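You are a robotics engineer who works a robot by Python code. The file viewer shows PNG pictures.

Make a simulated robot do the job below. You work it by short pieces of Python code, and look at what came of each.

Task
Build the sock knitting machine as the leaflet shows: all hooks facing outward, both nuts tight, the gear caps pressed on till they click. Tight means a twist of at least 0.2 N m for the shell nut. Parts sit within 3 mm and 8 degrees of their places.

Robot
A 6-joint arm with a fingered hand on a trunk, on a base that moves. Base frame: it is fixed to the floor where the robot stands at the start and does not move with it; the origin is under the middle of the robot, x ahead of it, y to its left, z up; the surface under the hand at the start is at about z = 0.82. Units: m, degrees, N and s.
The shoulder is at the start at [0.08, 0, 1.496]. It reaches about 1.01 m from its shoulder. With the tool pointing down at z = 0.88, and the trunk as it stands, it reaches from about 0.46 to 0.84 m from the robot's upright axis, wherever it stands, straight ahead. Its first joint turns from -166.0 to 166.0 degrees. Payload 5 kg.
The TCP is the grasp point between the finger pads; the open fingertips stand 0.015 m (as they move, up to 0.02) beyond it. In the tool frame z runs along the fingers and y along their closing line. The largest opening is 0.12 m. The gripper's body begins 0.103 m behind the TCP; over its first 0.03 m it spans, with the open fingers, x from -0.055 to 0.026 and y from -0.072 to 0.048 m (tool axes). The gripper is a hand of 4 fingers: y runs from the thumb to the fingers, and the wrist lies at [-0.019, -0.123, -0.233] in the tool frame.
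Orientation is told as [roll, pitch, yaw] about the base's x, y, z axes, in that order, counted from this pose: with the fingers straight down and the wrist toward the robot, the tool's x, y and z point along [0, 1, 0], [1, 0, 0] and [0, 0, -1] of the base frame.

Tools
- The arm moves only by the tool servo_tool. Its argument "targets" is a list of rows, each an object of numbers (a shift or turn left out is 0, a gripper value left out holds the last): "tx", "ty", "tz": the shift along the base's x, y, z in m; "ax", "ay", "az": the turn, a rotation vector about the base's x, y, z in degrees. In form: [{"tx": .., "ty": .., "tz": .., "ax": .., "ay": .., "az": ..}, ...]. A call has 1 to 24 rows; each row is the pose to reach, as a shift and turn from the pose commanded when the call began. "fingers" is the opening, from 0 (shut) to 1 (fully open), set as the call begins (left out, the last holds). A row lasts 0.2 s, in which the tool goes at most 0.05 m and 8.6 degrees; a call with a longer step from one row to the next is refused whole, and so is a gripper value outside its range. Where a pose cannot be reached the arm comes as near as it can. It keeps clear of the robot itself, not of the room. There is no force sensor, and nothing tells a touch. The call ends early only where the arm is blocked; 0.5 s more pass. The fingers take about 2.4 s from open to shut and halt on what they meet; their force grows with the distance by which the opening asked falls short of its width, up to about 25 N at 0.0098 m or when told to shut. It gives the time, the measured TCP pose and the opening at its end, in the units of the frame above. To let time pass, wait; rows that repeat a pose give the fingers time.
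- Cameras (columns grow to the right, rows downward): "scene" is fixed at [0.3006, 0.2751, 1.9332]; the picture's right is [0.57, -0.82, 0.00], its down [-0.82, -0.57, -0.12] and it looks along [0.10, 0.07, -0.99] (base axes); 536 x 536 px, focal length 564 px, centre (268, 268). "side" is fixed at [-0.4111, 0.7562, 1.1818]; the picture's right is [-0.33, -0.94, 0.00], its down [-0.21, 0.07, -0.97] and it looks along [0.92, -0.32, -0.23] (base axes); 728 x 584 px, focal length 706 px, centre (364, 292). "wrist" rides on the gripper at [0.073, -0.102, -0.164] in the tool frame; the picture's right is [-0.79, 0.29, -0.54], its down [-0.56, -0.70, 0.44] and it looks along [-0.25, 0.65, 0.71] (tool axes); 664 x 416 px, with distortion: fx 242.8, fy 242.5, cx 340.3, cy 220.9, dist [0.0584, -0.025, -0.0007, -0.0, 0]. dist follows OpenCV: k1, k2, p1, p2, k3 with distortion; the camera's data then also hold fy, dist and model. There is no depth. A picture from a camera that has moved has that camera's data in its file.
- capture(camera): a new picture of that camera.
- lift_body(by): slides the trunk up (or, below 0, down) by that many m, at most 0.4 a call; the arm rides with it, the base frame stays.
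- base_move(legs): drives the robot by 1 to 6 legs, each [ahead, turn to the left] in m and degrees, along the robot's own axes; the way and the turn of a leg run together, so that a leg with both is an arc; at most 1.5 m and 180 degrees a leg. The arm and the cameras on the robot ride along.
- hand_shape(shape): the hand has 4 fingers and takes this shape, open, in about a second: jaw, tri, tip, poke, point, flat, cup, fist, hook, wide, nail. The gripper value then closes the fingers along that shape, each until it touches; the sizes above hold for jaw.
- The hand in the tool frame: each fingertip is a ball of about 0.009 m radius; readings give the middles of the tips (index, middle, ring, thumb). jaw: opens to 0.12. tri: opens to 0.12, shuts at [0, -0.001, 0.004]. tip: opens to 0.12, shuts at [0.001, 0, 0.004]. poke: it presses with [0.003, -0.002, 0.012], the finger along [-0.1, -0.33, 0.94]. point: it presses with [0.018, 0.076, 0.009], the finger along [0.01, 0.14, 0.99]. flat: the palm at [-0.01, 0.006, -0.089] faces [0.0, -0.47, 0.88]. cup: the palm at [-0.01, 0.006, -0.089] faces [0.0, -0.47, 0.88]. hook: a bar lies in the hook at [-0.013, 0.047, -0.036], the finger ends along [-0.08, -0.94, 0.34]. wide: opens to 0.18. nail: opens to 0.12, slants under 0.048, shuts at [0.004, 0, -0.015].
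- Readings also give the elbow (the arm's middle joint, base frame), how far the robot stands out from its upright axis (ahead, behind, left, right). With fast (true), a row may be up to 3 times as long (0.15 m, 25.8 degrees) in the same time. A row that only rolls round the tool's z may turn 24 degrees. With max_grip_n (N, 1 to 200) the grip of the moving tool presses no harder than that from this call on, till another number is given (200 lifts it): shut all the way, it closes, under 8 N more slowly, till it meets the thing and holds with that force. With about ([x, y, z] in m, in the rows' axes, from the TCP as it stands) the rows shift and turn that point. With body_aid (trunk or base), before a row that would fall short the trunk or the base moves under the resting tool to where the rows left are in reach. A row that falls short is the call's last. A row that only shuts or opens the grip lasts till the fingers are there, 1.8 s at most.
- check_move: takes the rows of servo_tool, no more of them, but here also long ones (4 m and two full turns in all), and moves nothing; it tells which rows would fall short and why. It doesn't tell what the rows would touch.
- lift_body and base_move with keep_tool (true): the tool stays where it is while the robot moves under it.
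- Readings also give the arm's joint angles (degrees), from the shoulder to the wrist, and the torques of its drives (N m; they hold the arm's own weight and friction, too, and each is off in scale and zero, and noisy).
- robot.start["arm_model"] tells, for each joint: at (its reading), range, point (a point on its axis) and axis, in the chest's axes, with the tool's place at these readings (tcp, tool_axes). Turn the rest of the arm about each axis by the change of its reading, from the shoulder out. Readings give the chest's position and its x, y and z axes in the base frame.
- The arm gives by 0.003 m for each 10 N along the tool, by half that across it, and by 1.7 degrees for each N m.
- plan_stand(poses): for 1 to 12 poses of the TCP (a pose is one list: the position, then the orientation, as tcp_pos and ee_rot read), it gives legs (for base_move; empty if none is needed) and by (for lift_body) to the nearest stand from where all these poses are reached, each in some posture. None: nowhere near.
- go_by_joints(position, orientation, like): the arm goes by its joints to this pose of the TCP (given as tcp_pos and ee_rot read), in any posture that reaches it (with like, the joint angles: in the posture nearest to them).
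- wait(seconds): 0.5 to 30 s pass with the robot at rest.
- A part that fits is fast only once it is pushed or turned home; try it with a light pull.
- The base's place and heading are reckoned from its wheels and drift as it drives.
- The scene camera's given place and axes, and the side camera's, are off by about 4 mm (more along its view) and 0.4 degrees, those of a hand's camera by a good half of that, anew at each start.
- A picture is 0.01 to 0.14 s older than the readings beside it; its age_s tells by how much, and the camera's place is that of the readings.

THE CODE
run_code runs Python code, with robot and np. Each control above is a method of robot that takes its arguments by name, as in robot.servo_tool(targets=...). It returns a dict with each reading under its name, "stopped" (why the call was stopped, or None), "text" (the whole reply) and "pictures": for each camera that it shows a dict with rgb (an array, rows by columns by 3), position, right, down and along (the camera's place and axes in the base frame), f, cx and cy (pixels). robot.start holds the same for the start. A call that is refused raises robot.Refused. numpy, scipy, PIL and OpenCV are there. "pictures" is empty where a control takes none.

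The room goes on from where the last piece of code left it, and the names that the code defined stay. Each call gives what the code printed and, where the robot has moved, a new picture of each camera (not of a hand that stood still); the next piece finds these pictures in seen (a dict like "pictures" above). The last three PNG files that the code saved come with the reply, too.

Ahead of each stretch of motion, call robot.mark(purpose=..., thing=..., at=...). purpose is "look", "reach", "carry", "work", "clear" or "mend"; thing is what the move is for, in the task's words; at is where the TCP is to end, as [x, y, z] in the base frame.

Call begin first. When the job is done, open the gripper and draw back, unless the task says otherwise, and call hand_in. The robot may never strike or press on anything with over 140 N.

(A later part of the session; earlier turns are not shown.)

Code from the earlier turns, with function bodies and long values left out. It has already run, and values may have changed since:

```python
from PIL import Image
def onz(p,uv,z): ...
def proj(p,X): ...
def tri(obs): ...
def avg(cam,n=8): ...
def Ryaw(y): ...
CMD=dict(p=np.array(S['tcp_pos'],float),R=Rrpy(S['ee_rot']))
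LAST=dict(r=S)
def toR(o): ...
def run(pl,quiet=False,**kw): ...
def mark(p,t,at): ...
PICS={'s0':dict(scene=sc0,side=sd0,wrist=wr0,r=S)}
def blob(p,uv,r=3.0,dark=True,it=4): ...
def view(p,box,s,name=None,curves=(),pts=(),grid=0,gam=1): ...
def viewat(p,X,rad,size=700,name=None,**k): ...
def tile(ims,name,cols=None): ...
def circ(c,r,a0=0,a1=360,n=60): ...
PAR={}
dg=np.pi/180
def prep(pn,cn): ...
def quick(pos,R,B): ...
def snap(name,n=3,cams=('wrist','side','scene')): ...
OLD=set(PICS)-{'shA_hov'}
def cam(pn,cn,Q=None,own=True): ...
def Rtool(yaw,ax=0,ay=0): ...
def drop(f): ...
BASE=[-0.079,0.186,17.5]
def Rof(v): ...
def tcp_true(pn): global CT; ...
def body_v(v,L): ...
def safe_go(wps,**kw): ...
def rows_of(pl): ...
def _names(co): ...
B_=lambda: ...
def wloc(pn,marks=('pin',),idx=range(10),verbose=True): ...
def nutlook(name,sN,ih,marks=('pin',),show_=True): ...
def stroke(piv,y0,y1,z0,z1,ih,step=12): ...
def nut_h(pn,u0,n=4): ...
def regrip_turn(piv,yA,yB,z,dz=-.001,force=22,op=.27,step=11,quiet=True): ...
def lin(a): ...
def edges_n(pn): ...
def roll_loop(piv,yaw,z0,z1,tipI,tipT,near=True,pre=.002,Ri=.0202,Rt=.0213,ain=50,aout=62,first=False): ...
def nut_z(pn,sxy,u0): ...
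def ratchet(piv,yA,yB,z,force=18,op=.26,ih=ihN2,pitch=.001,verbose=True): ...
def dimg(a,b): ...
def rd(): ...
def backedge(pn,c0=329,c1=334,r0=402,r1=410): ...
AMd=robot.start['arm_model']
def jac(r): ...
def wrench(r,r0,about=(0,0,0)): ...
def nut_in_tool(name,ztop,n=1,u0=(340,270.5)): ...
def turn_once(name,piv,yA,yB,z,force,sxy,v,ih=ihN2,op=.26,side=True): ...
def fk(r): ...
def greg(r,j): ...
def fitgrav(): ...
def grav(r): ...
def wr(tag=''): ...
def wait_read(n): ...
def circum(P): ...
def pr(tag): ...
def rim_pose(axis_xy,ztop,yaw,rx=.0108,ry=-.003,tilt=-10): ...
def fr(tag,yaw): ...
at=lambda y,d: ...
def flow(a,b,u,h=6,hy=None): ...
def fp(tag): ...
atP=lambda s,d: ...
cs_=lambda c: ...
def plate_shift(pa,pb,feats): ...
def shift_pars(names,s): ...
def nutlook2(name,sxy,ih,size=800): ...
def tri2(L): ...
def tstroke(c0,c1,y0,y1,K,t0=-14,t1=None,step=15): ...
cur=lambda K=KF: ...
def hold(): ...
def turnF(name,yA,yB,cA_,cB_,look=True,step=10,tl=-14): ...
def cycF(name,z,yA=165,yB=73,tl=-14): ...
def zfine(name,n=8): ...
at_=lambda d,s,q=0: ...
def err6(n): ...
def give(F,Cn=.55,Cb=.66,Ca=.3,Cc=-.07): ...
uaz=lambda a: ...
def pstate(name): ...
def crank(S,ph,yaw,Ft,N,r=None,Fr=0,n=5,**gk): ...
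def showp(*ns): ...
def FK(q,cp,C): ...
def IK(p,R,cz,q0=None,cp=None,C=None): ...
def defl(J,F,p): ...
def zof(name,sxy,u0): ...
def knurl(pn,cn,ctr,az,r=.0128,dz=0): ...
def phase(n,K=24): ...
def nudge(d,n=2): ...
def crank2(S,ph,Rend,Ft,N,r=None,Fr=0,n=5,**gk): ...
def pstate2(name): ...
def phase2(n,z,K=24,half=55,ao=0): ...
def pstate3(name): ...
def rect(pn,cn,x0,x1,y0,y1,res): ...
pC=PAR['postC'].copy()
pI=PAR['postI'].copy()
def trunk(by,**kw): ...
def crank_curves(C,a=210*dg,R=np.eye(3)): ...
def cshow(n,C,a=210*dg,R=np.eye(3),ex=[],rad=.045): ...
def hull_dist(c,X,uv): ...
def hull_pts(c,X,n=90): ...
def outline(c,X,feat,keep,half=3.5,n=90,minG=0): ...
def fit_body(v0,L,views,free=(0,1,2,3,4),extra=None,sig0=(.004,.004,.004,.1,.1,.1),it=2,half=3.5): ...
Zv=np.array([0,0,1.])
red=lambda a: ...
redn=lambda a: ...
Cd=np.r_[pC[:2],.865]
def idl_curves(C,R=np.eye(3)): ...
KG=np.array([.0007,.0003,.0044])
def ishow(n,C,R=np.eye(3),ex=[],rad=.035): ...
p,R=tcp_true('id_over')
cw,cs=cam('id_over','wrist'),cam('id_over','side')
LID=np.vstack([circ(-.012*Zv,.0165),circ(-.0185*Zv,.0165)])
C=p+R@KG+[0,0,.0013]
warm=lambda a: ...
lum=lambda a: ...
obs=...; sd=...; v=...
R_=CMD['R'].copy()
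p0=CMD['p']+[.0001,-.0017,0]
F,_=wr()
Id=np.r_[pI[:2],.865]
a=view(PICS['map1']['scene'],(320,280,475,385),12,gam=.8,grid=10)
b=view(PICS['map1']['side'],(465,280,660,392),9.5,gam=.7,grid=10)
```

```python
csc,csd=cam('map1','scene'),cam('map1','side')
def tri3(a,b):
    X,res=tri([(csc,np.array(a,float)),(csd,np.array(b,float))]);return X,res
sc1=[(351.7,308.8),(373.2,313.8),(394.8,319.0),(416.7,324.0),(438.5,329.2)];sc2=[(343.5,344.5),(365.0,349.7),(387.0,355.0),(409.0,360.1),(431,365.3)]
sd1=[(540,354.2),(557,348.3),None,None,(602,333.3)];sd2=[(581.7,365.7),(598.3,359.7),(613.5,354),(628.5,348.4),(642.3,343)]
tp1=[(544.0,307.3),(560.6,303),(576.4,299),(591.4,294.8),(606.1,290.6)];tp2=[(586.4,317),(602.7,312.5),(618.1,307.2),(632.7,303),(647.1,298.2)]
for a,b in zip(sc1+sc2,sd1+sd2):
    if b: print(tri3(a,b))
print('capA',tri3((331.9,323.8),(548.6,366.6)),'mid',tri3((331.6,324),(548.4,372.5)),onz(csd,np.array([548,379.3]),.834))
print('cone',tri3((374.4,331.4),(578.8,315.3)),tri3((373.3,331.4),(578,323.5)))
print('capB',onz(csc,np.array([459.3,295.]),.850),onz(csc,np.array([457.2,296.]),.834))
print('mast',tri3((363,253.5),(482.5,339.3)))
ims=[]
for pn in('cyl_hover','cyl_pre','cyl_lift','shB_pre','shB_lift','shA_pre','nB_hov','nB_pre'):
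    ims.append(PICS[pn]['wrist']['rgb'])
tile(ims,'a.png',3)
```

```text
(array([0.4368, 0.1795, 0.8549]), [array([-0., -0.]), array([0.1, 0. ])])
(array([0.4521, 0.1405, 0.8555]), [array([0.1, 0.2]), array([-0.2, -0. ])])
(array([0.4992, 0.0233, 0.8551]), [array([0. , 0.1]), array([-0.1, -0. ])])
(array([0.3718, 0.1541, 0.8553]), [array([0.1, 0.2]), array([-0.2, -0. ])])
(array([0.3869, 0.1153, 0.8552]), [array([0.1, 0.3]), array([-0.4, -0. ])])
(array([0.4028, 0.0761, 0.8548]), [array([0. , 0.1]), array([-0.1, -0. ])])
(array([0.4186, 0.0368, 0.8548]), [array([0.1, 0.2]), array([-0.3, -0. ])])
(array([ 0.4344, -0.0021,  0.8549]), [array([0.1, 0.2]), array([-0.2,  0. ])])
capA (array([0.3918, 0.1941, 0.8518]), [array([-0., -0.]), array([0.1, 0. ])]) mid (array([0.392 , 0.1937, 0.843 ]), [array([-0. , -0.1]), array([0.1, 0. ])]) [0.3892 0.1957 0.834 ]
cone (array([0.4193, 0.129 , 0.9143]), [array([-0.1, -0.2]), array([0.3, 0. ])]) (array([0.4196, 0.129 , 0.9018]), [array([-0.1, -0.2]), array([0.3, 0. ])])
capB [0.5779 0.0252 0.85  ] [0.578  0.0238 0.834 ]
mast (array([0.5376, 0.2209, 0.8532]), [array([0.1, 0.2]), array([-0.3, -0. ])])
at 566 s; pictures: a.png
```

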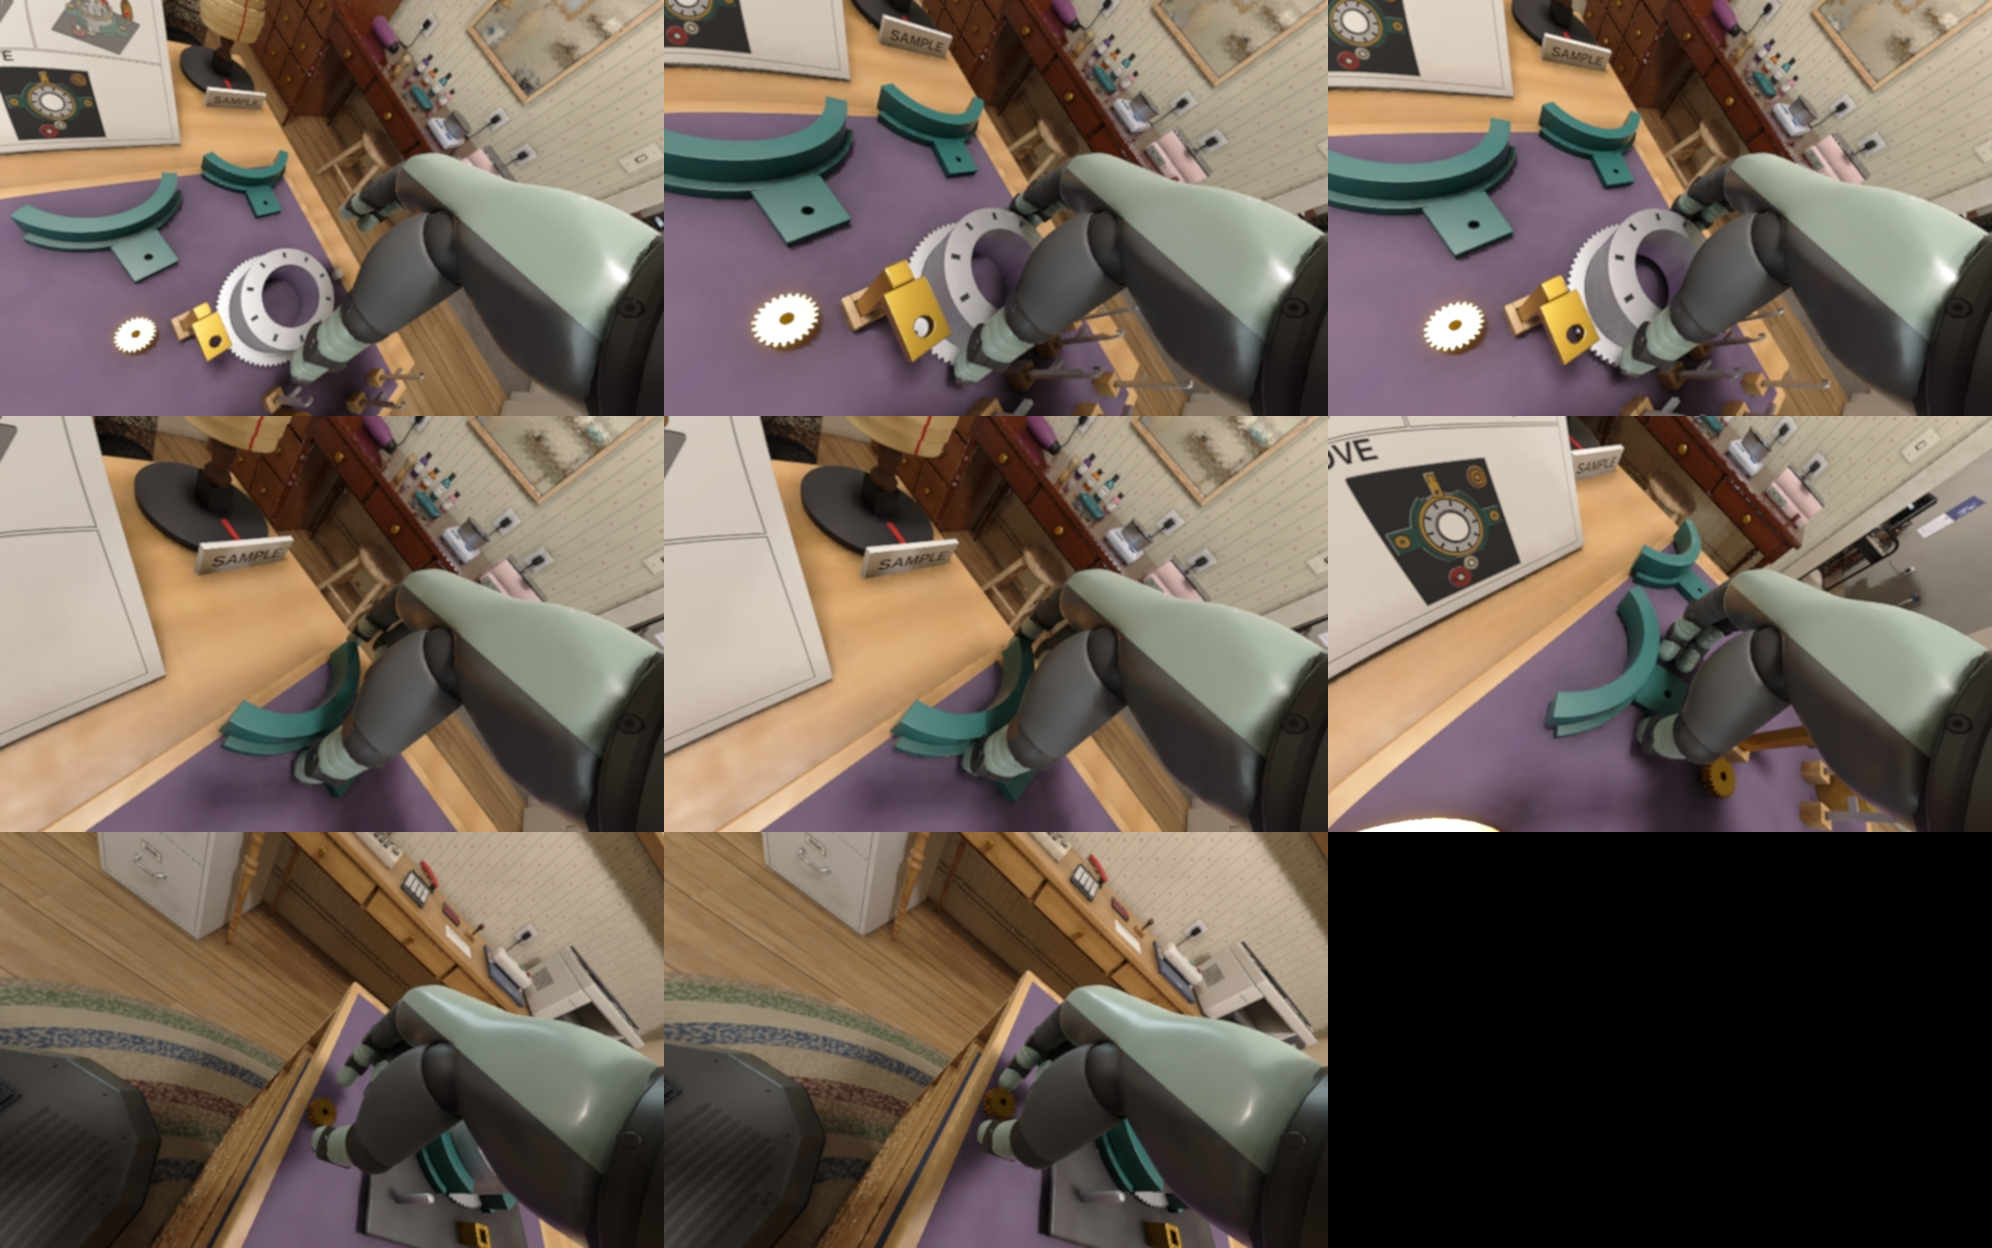

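```python
capA=np.array([.392,.1937,.833]);capB=np.array([.578,.0245,.833]);RC=Rtool(22,0,-27)
print([quick(capA+[0,0,.015],RC,list(BASE)+[cz]) for cz in(1.45,1.5,1.53)],quick(np.r_[pI[:2],.88],RC,list(BASE)+[1.5]))
p0=CMD['p'].copy();R_=CMD['R'].copy()
mark('clear','idler gear',p0+[0,0,.15])
run([(p0,R_),(p0+[0,0,.002],R_),(p0+[0,0,.008],R_),(p0+[0,0,.018],R_)],fingers=.22,max_grip_n=12,quiet=True)
trunk(.132)
PICS['map2']={'scene':avg('scene',4),'side':avg('side',4),'wrist':avg('wrist',1),'r':LAST['r'],'cmd':(CMD['p'].copy(),CMD['R'].copy())}
viewat(cam('map2','side'),.5*(Id+Cd),.06,1000,'a.png',gam=.7,grid=10,curves=idl_curves(Id)+crank_curves(Cd,32*dg));
```

```text
[(np.float64(0.459), 49, np.float64(1.05), -22), (np.float64(0.501), 41, np.float64(1.1), -19), (np.float64(0.528), 36, np.float64(1.13), -17)] (np.float64(0.667), 78, np.float64(1.14), 47)
t 570.0 tcp [0.3205, 0.676, 1.0151] [-15.0, 0.1, 19.8] err mm [ 0.1  0.1 -3.1] deg [-0.03  0.09 -0.2 ] w 0.027 stop None
   q [-49.8, 20.7, 0.0, 95.1, -35.8, -96.3, 32.0] tq [-0.65, 19.11, 1.21, 10.24, -1.2, 0.66, 0.18] chest [-0.0796, 0.1863, 1.5007]
at 570 s; pictures: scene, wrist, side, a.png
```

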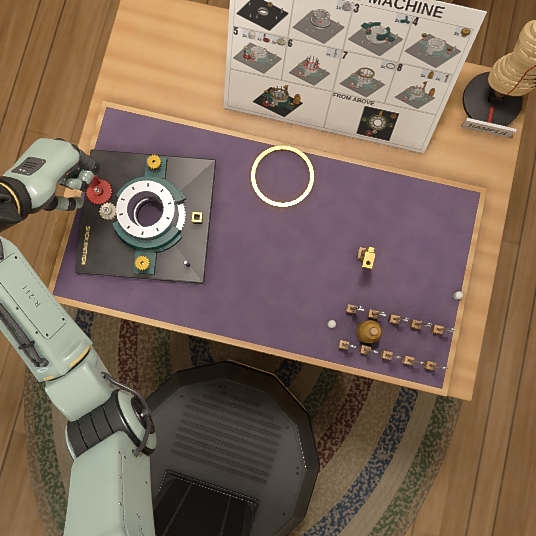

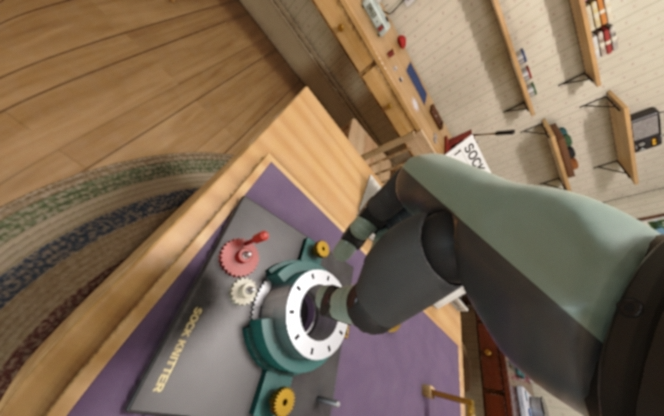

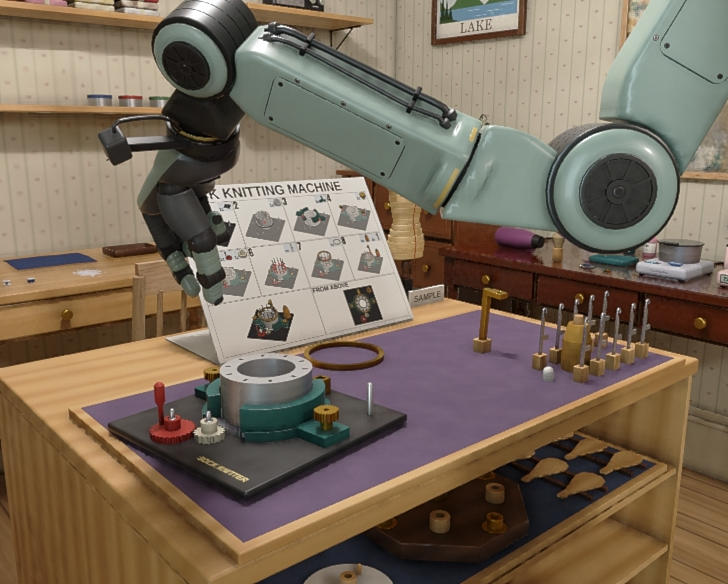

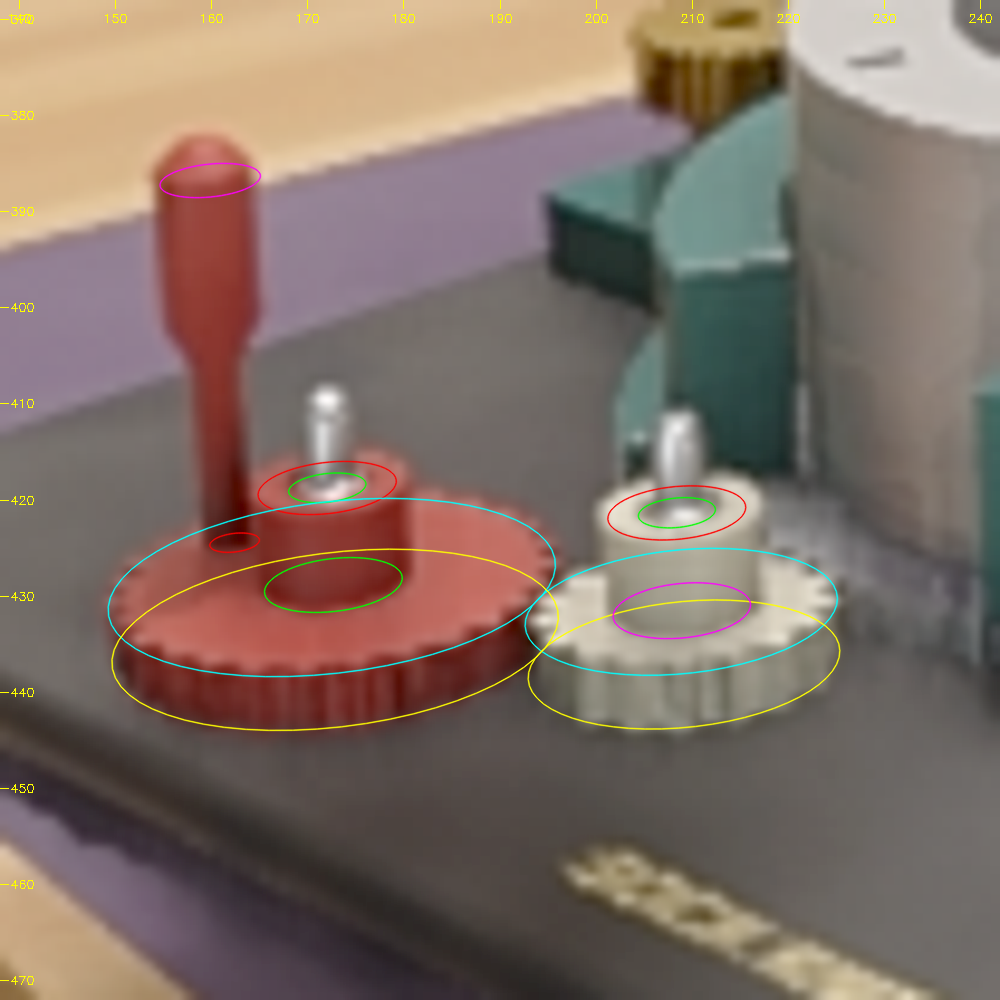

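```python
gA=np.r_[capA[:2],.8445]-RC@KG
mark('reach','gear cap',gA)
safe_go([(gA+[-.012,.035,.085],RC),(gA+[-.001,.003,.028],RC,.025)],rad=.05,fingers=.24)
def cap_pts(C,R=np.eye(3),r=.0075,h=.019):
    L=[circ(0*Zv,r,n=24)]+[circ((h-r+r*np.sin(a))*Zv,r*np.cos(a),n=24) for a in np.radians([0,20,40,60,75,88])]
    return np.vstack(L)@R.T+C
def hull_curve(c,X): q,_=hull_pts(c,X,60);return np.vstack([q,q[:1]])
snap('cA_pre',3,('wrist','side'));prep('cA_pre','wrist');prep('cA_pre','side')
tile([viewat(cam('cA_pre',c_),capA+[0,0,.012],.035,900,gam=.8,grid=10,curves=[hull_curve(cam('cA_pre',c_),cap_pts(capA))]) for c_ in('wrist','side')],'a.png')
```

```text
15 would fall short: row 11, 12, 13, 14, 15 (row 11: the arm would meet the robot's body; short by 0.044 m and 1.0 degrees; the last pose is in reach with the trunk moved by -0.15 m; with body_aid the robot looks for a place from which the rows are in reach)
fingertips at the last pose, as now bent (base frame): [[0.412, 0.205, 0.87], [0.381, 0.211, 0.93], [0.382, 0.195, 0.949], [0.369, 0.188, 0.873]]
Traceback (most recent call last):
  File "code200", line 3, in <module>
    safe_go([(gA+[-.012,.035,.085],RC),(gA+[-.001,.003,.028],RC,.025)],rad=.05,fingers=.24)
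    ~~~~~~~^^^^^^^^^^^^^^^^^^^^^^^^^^^^^^^^^^^^^^^^^^^^^^^^^^^^^^^^^^^^^^^^^^^^^^^^^^^^^^^^
  File "code53", line 8, in safe_go
    if 'every row' not in t: print(len(pl),t);raise RuntimeError('out of reach')
                                              ^^^^^^^^^^^^^^^^^^^^^^^^^^^^^^^^^^
RuntimeError: out of reach
at 570 s; pictures: scene, wrist, side
```

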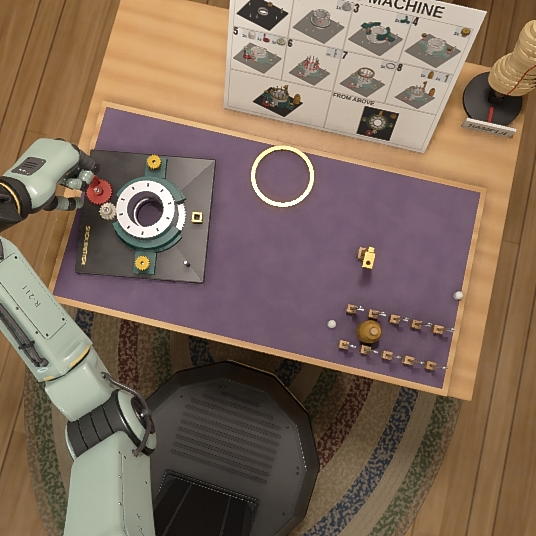

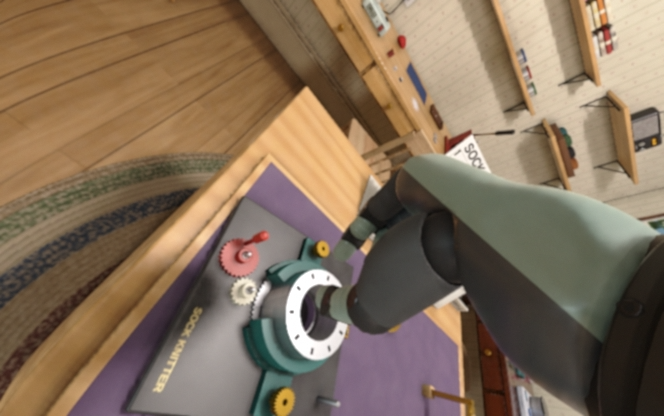

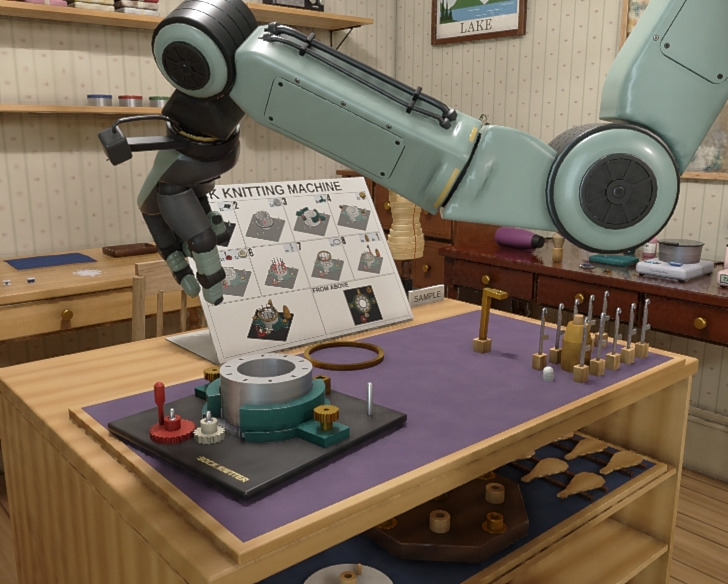

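```python
def chk(wps,n=12):
    t=robot.check_move(targets=rows_of([(np.array(p),toR(R)) for p,R in wps]))['text'];return 'ok' if 'every row' in t else t.split('\n')[0][:230]
mid=np.array([.40,.35,1.0])
for y,ay in((203,0),(203,8),(195,5)):
    R=Rtool(y,0,ay);print(y,ay,quick(capA+[0,0,.015],R,list(BASE)+[1.5]),chk([(mid,Ryaw(110)),(capA+[0,0,.1],R),(capA+[0,0,.015],R)]))
R=Rtool(-157,0,5);print('-157',chk([(mid,Ryaw(-70)),(capA+[0,0,.1],R),(capA+[0,0,.015],R)]))
R=Rtool(50,0,-15);print('capB',chk([(mid,R),(capB+[0,0,.1],R),(capB+[0,0,.015],R)]))
ND=[np.array([.4368,.1795,.855])+k*np.array([.0156,-.03905,0]) for k in range(5)]+[np.array([.3717,.1542,.855])+k*np.array([.01567,-.0391,0]) for k in range(5)]
for i,n in enumerate(ND):
    print(i,np.round(n[:2],3),[(y,quick(n+[0,0,.06],Ryaw(y),list(BASE)+[1.5])[:2],chk([(mid,Ryaw(y/2)),(n+[0,0,.15],y),(n+[0,0,.06],y)])[:90]) for y in(21.4,-158.6,201.4)])
print(AMd['range'])
```

```text
203 0 (np.float64(0.654), 118, np.float64(1.13), 160) would fall short: row 1, 2, 3 (row 1: joint 5 at its end (1 is at the shoulder); short by 0.021 m and 6.0 degrees; the last pose is in reach with the trunk moved by 0.05 m; with body_aid the robot looks for a place from which the 
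203 8 (np.float64(0.651), 117, np.float64(1.12), 166) would fall short: row 1, 2, 3 (row 1: joint 5 at its end (1 is at the shoulder); short by 0.021 m and 6.0 degrees; the last pose is in reach with the trunk moved by 0.05 m; with body_aid the robot looks for a place from which the 
195 5 (np.float64(0.659), 118, np.float64(1.13), 171) would fall short: row 1, 2, 3 (row 1: joint 5 at its end (1 is at the shoulder); short by 0.021 m and 6.0 degrees; the last pose is in reach with the trunk moved by 0.05 m; with body_aid the robot looks for a place from which the 
-157 would fall short: row 1, 2, 3 (row 1: joint 5 at its end (1 is at the shoulder); short by 0.101 m and 28.0 degrees; the last pose is in reach with the trunk moved by 0.05 m; with body_aid the robot looks for a place from which the
capB ok
0 [0.437 0.18 ] [(21.4, (np.float64(0.493), 70), 'ok'), (-158.6, (np.float64(0.651), 125), 'would fall short: row 1, 2, 3 (row 1: joint 5 at its end (1 is at the shoulder); short by '), (201.4, (np.float64(0.651), 125), 'would fall short: row 2, 3 (row 2: joint 5 at its end (1 is at the shoulder); short by 0.1')]
1 [0.452 0.14 ] [(21.4, (np.float64(0.512), 72), 'ok'), (-158.6, (np.float64(0.664), 123), 'would fall short: row 1, 2, 3 (row 1: joint 5 at its end (1 is at the shoulder); short by '), (201.4, (np.float64(0.664), 123), 'would fall short: row 2, 3 (row 2: joint 5 at its end (1 is at the shoulder); short by 0.2')]
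2 [0.468 0.101] [(21.4, (np.float64(0.534), 73), 'ok'), (-158.6, (np.float64(0.678), 120), 'would fall short: row 1, 2, 3 (row 1: joint 5 at its end (1 is at the shoulder); short by '), (201.4, (np.float64(0.678), 120), 'would fall short: row 2, 3 (row 2: joint 5 at its end (1 is at the shoulder); short by 0.2')]
3 [0.484 0.062] [(21.4, (np.float64(0.558), 74), 'ok'), (-158.6, (np.float64(0.695), 116), 'would fall short: row 1, 2, 3 (row 1: joint 5 at its end (1 is at the shoulder); short by '), (201.4, (np.float64(0.695), 116), 'would fall short: row 2, 3 (row 2: joint 5 at its end (1 is at the shoulder); short by 0.3')]
4 [0.499 0.023] [(21.4, (np.float64(0.585), 74), 'ok'), (-158.6, (np.float64(0.714), 111), 'would fall short: row 1, 2, 3 (row 1: joint 5 at its end (1 is at the shoulder); short by '), (201.4, (np.float64(0.714), 111), 'would fall short: row 2, 3 (row 2: joint 5 at its end (1 is at the shoulder); short by 0.3')]
5 [0.372 0.154] [(21.4, (np.float64(0.458), 73), 'ok'), (-158.6, (np.float64(0.597), 129), 'would fall short: row 1, 2, 3 (row 1: joint 5 at its end (1 is at the shoulder); short by '), (201.4, (np.float64(0.597), 129), 'would fall short: row 2, 3 (row 2: joint 5 at its end (1 is at the shoulder); short by 0.1')]
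6 [0.387 0.115] [(21.4, (np.float64(0.478), 76), 'ok'), (-158.6, (np.float64(0.61), 127), 'would fall short: row 1, 2, 3 (row 1: joint 5 at its end (1 is at the shoulder); short by '), (201.4, (np.float64(0.61), 127), 'would fall short: row 2, 3 (row 2: joint 5 at its end (1 is at the shoulder); short by 0.2')]
7 [0.403 0.076] [(21.4, (np.float64(0.502), 78), 'ok'), (-158.6, (np.float64(0.626), 124), 'would fall short: row 1, 2, 3 (row 1: joint 5 at its end (1 is at the shoulder); short by '), (201.4, (np.float64(0.626), 124), 'would fall short: row 2, 3 (row 2: joint 5 at its end (1 is at the shoulder); short by 0.2')]
8 [0.419 0.037] [(21.4, (np.float64(0.528), 79), 'ok'), (-158.6, (np.float64(0.645), 121), 'would fall short: row 1, 2, 3 (row 1: joint 5 at its end (1 is at the shoulder); short by '), (201.4, (np.float64(0.645), 121), 'would fall short: row 2, 3 (row 2: joint 5 at its end (1 is at the shoulder); short by 0.3')]
9 [ 0.434 -0.002] [(21.4, (np.float64(0.555), 80), 'ok'), (-158.6, (np.float64(0.665), 117), 'would fall short: row 1, 2, 3 (row 1: joint 5 at its end (1 is at the shoulder); short by '), (201.4, (np.float64(0.665), 117), 'would fall short: row 2, 3 (row 2: joint 5 at its end (1 is at the shoulder); short by 0.3')]
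[[-164.0, 164.0], [-66.0, 124.0], [0.0, 0.0], [2.0, 147.0], [-164.0, 164.0], [-115.0, 115.0], [-172.0, 172.0]]
at 570 s; pictures: scene, wrist, side
```

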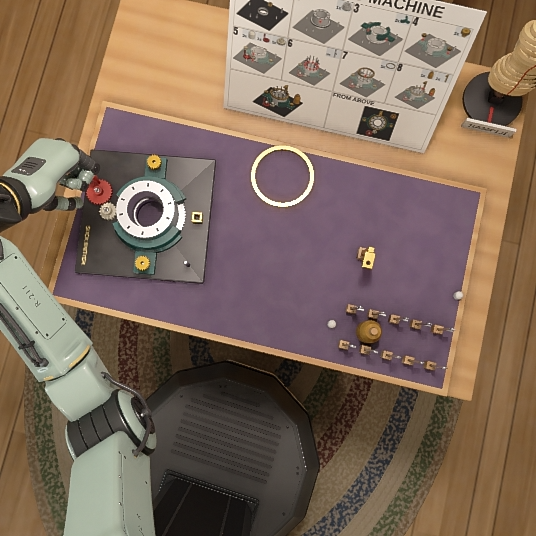

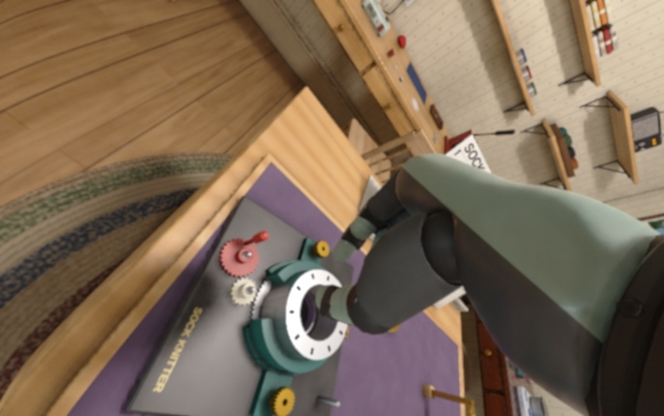

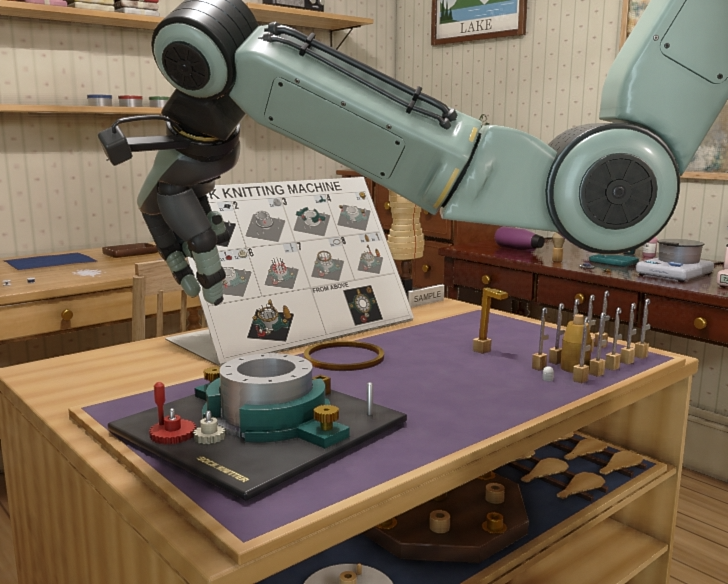

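```python
RB=Rtool(50,0,-15);gB=np.r_[capB[:2],.8440]-RB@KG
mark('reach','gear cap',gB)
safe_go([(np.array([.53,.2,1.005]),Rtool(42,0,-15)),(gB+[.002,.005,.10],RB),(gB+[0,0,.026],RB,.025)],rad=.05,fingers=.26)
def cap_pts(C,R=np.eye(3),r=.0075,h=.019):
    L=[circ(0*Zv,r,n=24)]+[circ((h-r+r*np.sin(a))*Zv,r*np.cos(a),n=24) for a in np.radians([0,20,40,60,75,88])]
    return np.vstack(L)@R.T+C
def hull_curve(c,X): q,_=hull_pts(c,X,60);return np.vstack([q,q[:1]])
snap('cB_pre',3,('wrist','side'));prep('cB_pre','wrist');prep('cB_pre','side')
tile([viewat(cam(n,c_),capB+[0,0,.012],.035,900,gam=.8,grid=10,curves=[hull_curve(cam(n,c_),cap_pts(capB))]) for n,c_ in(('cB_pre','wrist'),('map1','scene'))],'a.png')
```

```text
t 574.6 tcp [0.5777, 0.0233, 0.8712] [-14.9, 0.1, 49.7] err mm [ 0.2 -1.3 -3.2] deg [-0.01  0.14 -0.3 ] w 0.0308 stop None
   q [45.8, 22.7, 0.0, 67.5, 35.1, -71.1, -89.0] tq [-0.21, 20.64, 0.95, 10.53, 1.28, 0.49, 0.2] chest [-0.0795, 0.1858, 1.5008]
at 575 s; pictures: scene, wrist, side, a.png
```

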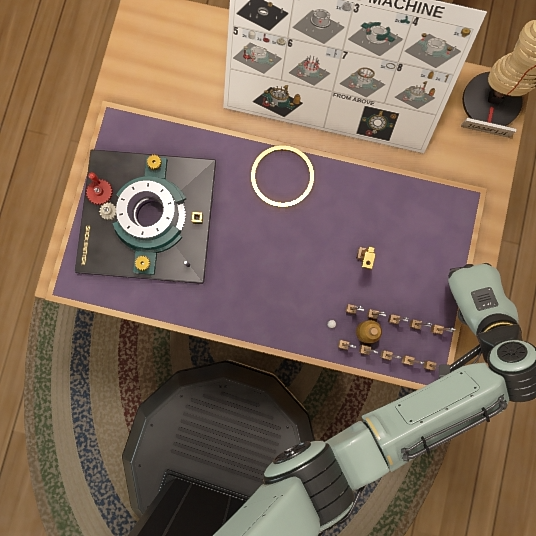

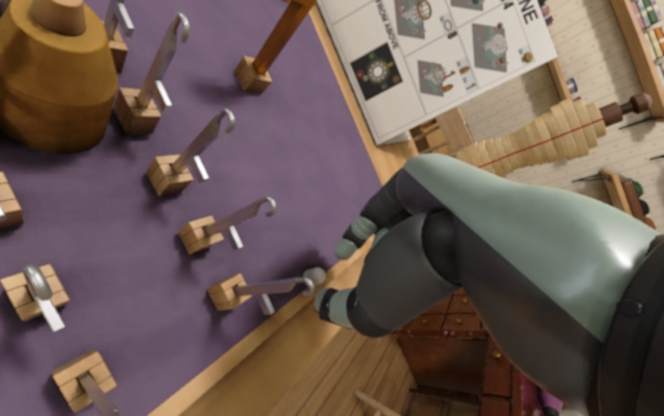

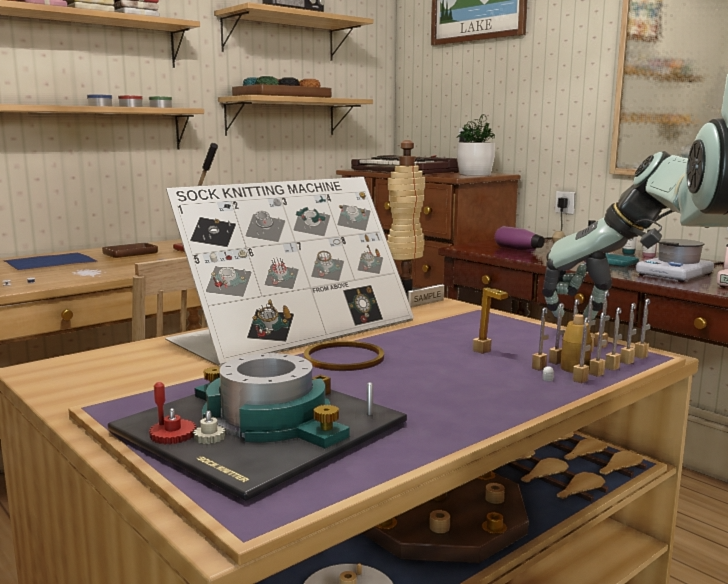

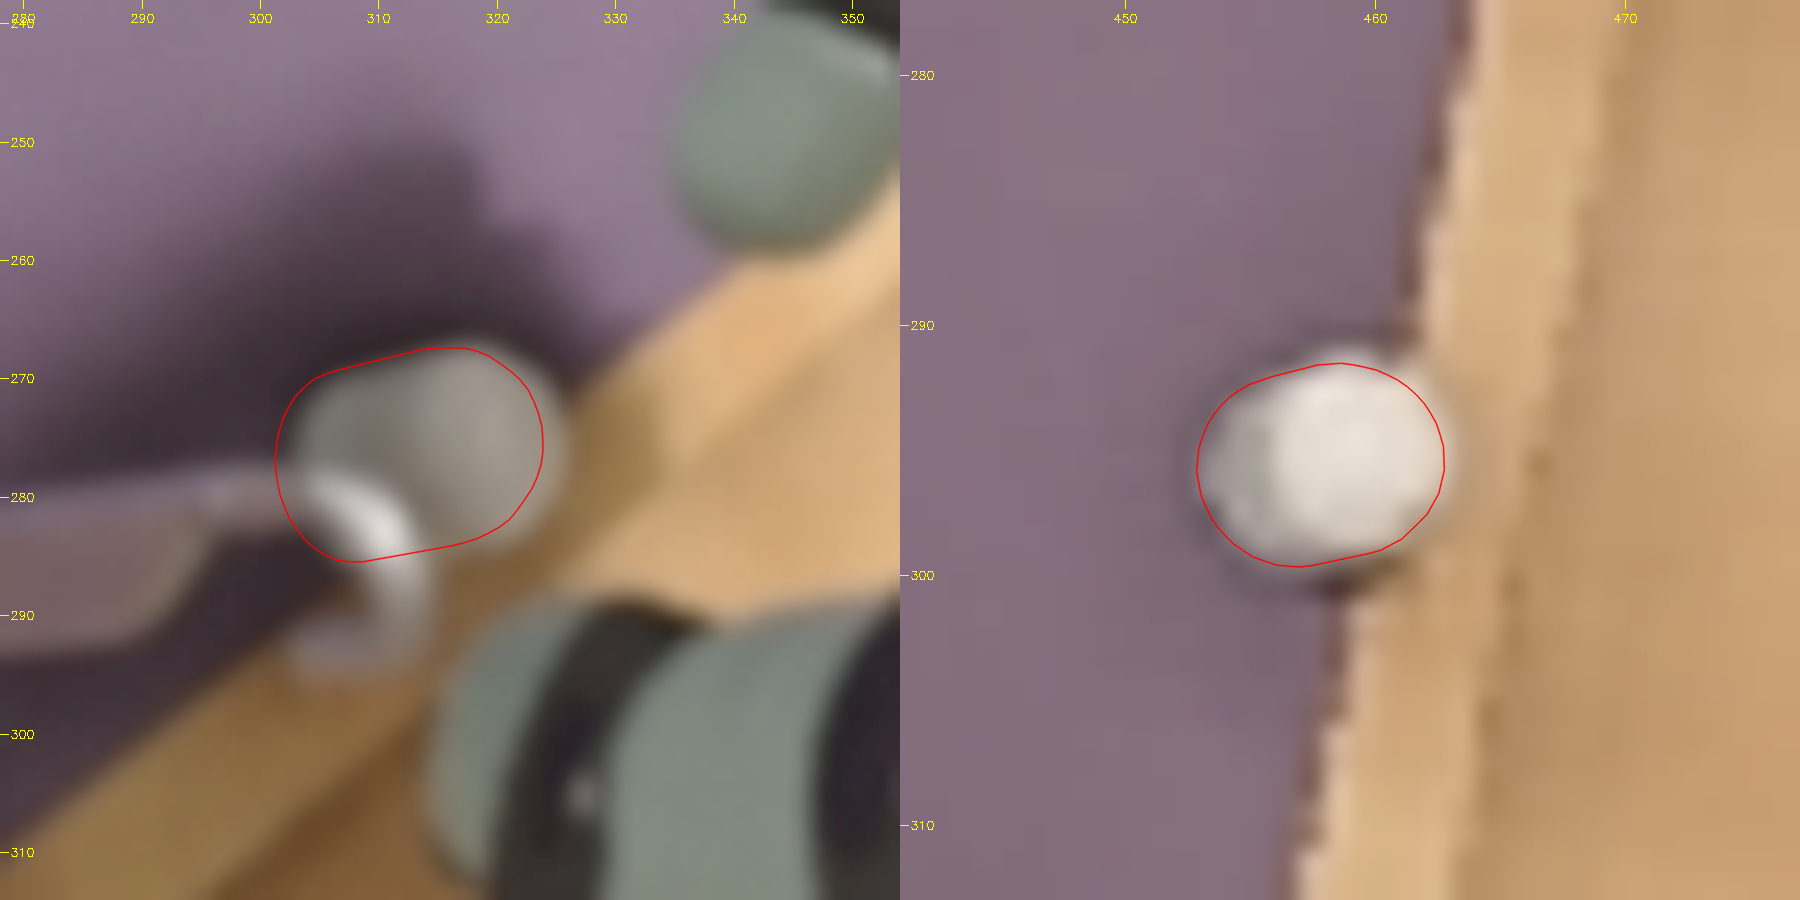

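```python
c=cam('cB_pre','wrist');uN_=uaz(-68.2);vN_=uaz(21.8)
def block_curves(n,a=.009,b=.0082):
    sq=np.array([[1,1],[1,-1],[-1,-1],[-1,1],[1,1]]);T=n+sq[:,:1]*a*uN_+sq[:,1:]*b*vN_
    return [T,T-[0,0,.022]]
cv=[];[cv.extend(block_curves(n)) for n in ND[2:5]+ND[7:]]
view(c,(0,0,330,416),4.5,'a.png',gam=.75,grid=10,curves=cv);
```

```text
at 575 s; pictures: a.png
```

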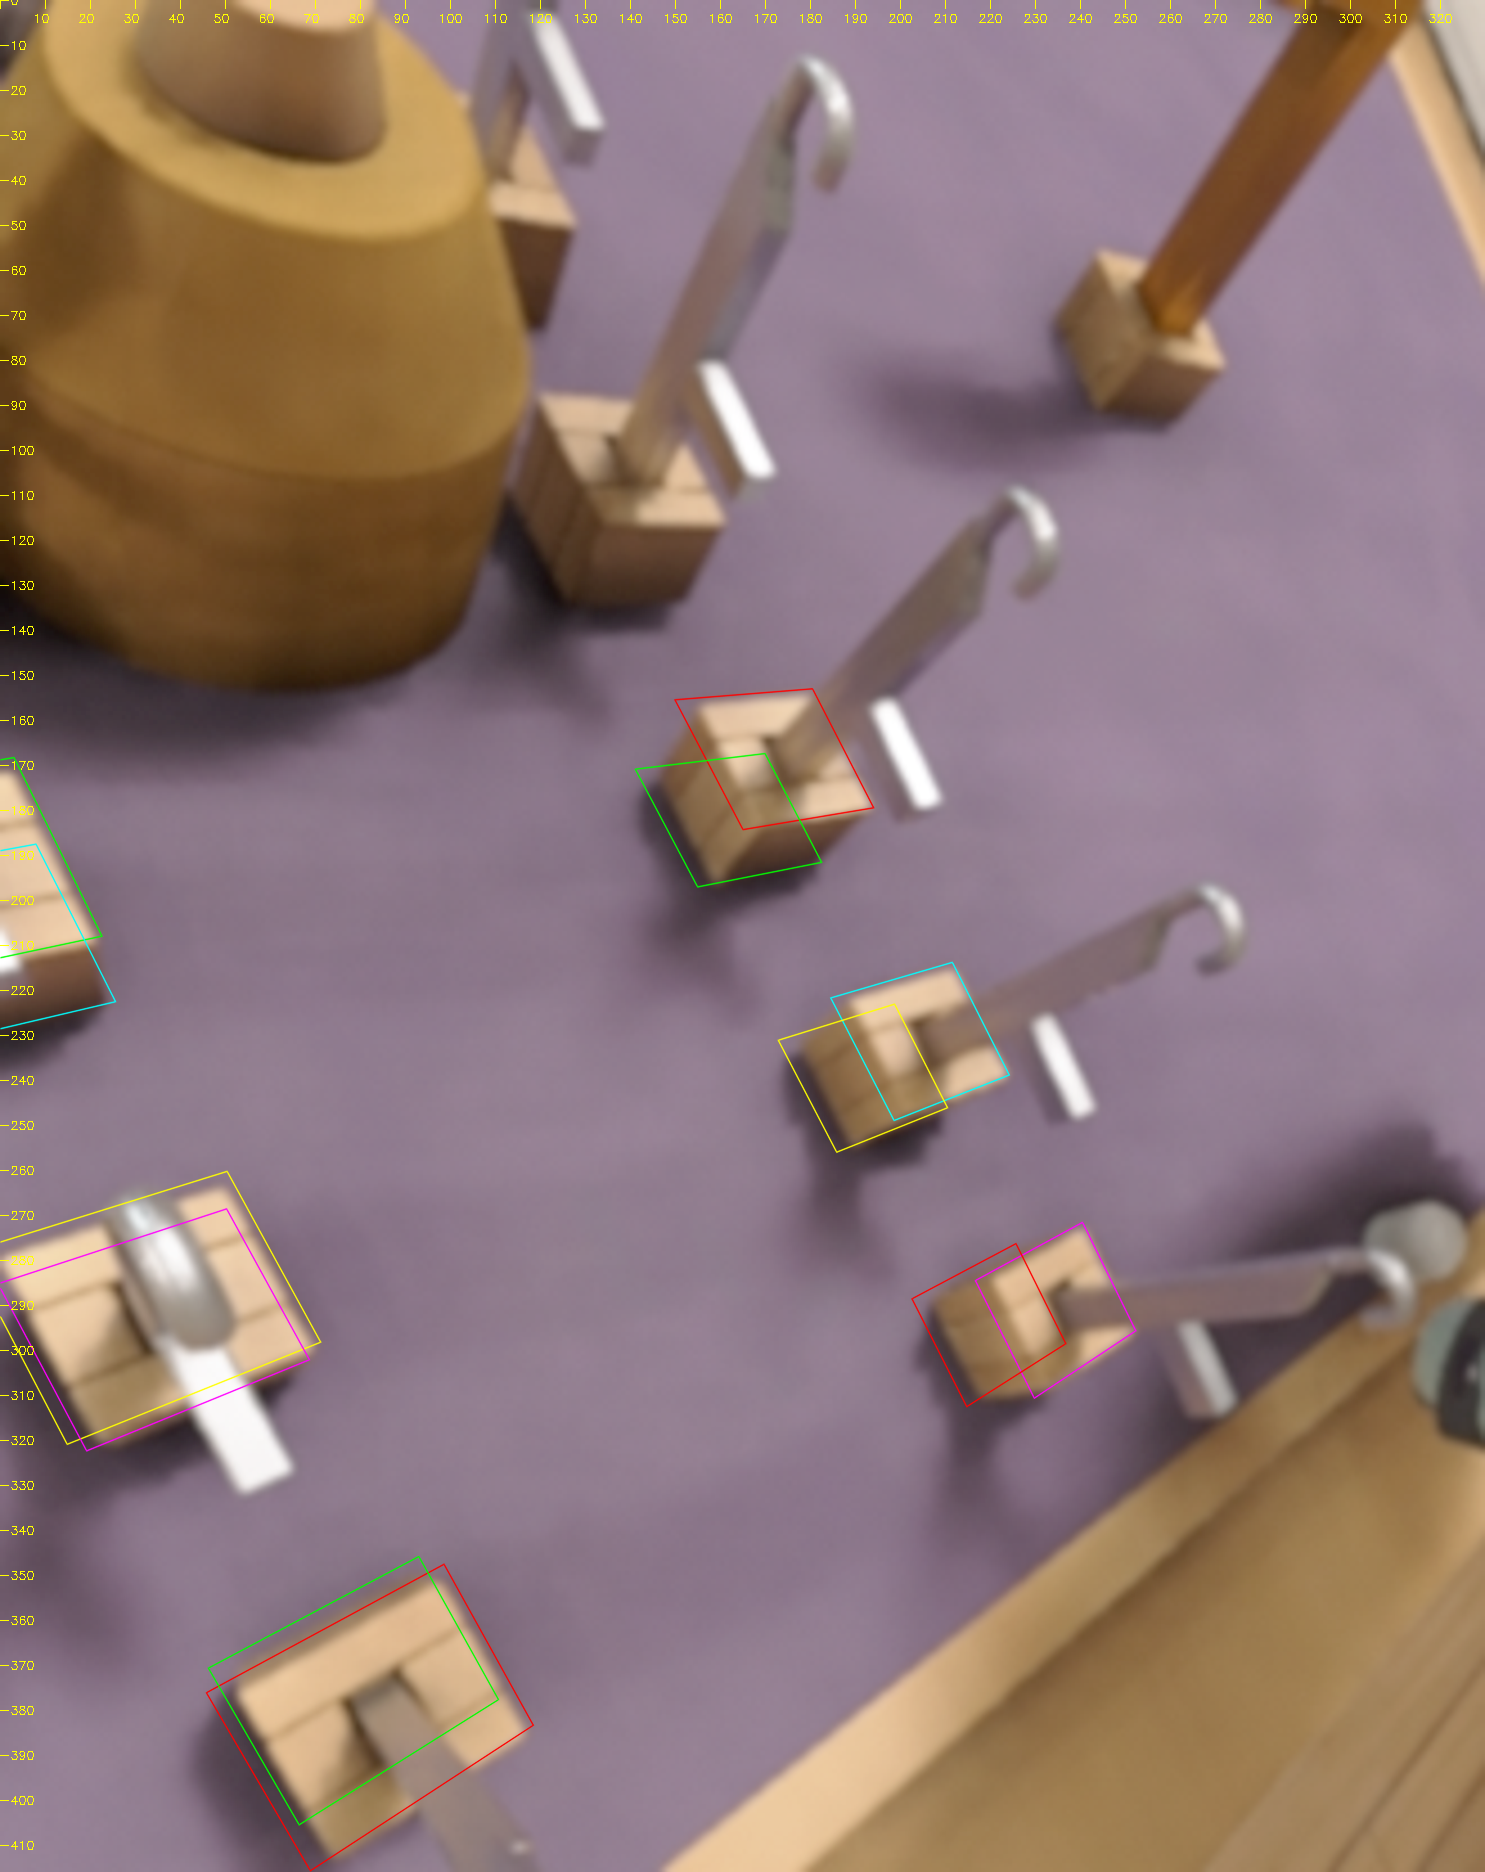

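```python
m0=capB+[0,0,.0105];mB=onz(c,proj(c,m0)+[1.7,0],m0[2]);p,R=tcp_true('cB_pre');print((mB-m0)*1e3,(p-CMD['p'])*1e3)
pg=np.r_[mB[:2],.8445]-R@KG-(p-CMD['p']);p0=CMD['p'].copy();R_=CMD['R'].copy()
run([(np.r_[p0[:2]+(pg-p0)[:2]*min(1,s*2.5),p0[2]+(pg[2]-p0[2])*s],R_) for s in(.15,.4,.65,.86,1)],fingers=.21,quiet=True);wr()
snap('cB_g0',2,('wrist',));prep('cB_g0','wrist');c=cam('cB_g0','wrist');p,R=tcp_true('cB_g0');Cb=np.r_[(p+R@KG)[:2],.833];print('K',p+R@KG)
viewat(c,Cb+[0,0,.01],.035,900,'a.png',gam=.8,grid=10,curves=[hull_curve(c,cap_pts(Cb))]);
```

```text
[ 2.064 -0.248  0.   ] [ 0.4208 -1.3707 -0.7038]
 t 576.0 yaw 50 F [ 0.3 -0.4  1.7] Tz -0.02 w 0.0227 [[1.8, 21.1, 5.2], [0.5, -22.9, 4.0]] err [ 0.1 -0.5  1.9]
K [0.5793 0.0246 0.8441]
at 576 s; pictures: scene, wrist, side, a.png
```

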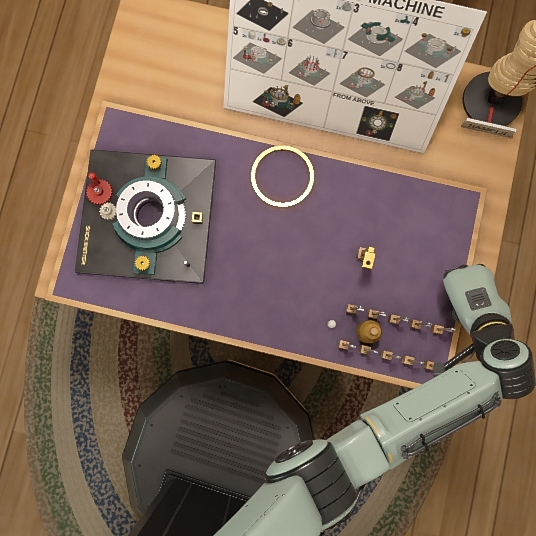

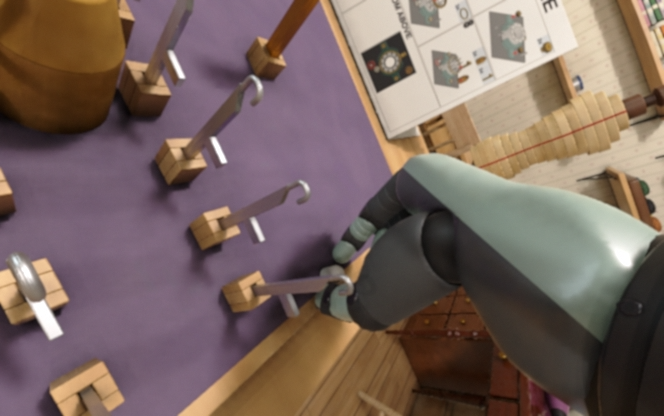

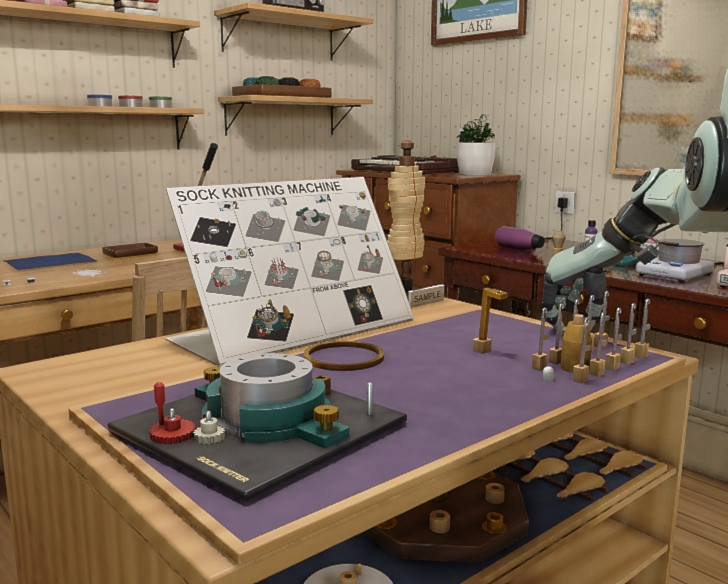

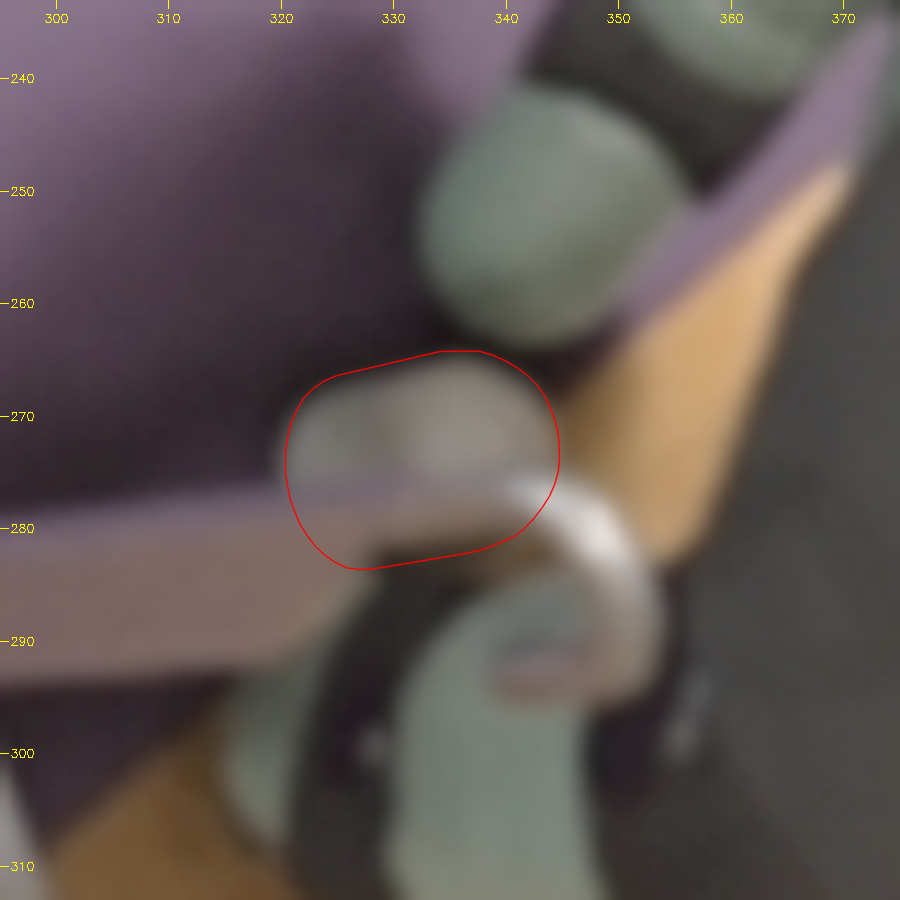

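```python
p0=CMD['p'].copy()
run([(p0,R_)]*2,fingers=.02,max_grip_n=12,quiet=True);wr()
mark('carry','gear cap',np.r_[pI[:2],.881])
run([(p0+[0,0,z],R_) for z in(.002,.007,.015,.026)],quiet=True);wr()
snap('cB_lift',2,('wrist',));prep('cB_lift','wrist');c=cam('cB_lift','wrist');p,R=tcp_true('cB_lift');Cb=p+R@KG-[0,0,.0111]
viewat(c,Cb+[0,0,.01],.035,900,'a.png',gam=.8,grid=10,curves=[hull_curve(c,cap_pts(Cb))]);
```

```text
t 577.7 yaw 50 F [ 0.4 -0.9  3. ] Tz 0.03 w 0.0122 [[2.3, 13.2, 5.5], [-0.1, -13.8, 2.9]] err [ 0.2 -0.5  1.9]
 t 579.0 yaw 50 F [0.4 0.9 0.9] Tz -0.09 w 0.0094 [[2.3, 13.2, 5.5], [1.0, -14.7, 2.7]] err [0.5 0.2 1.7]
at 579 s; pictures: scene, wrist, side, a.png
```

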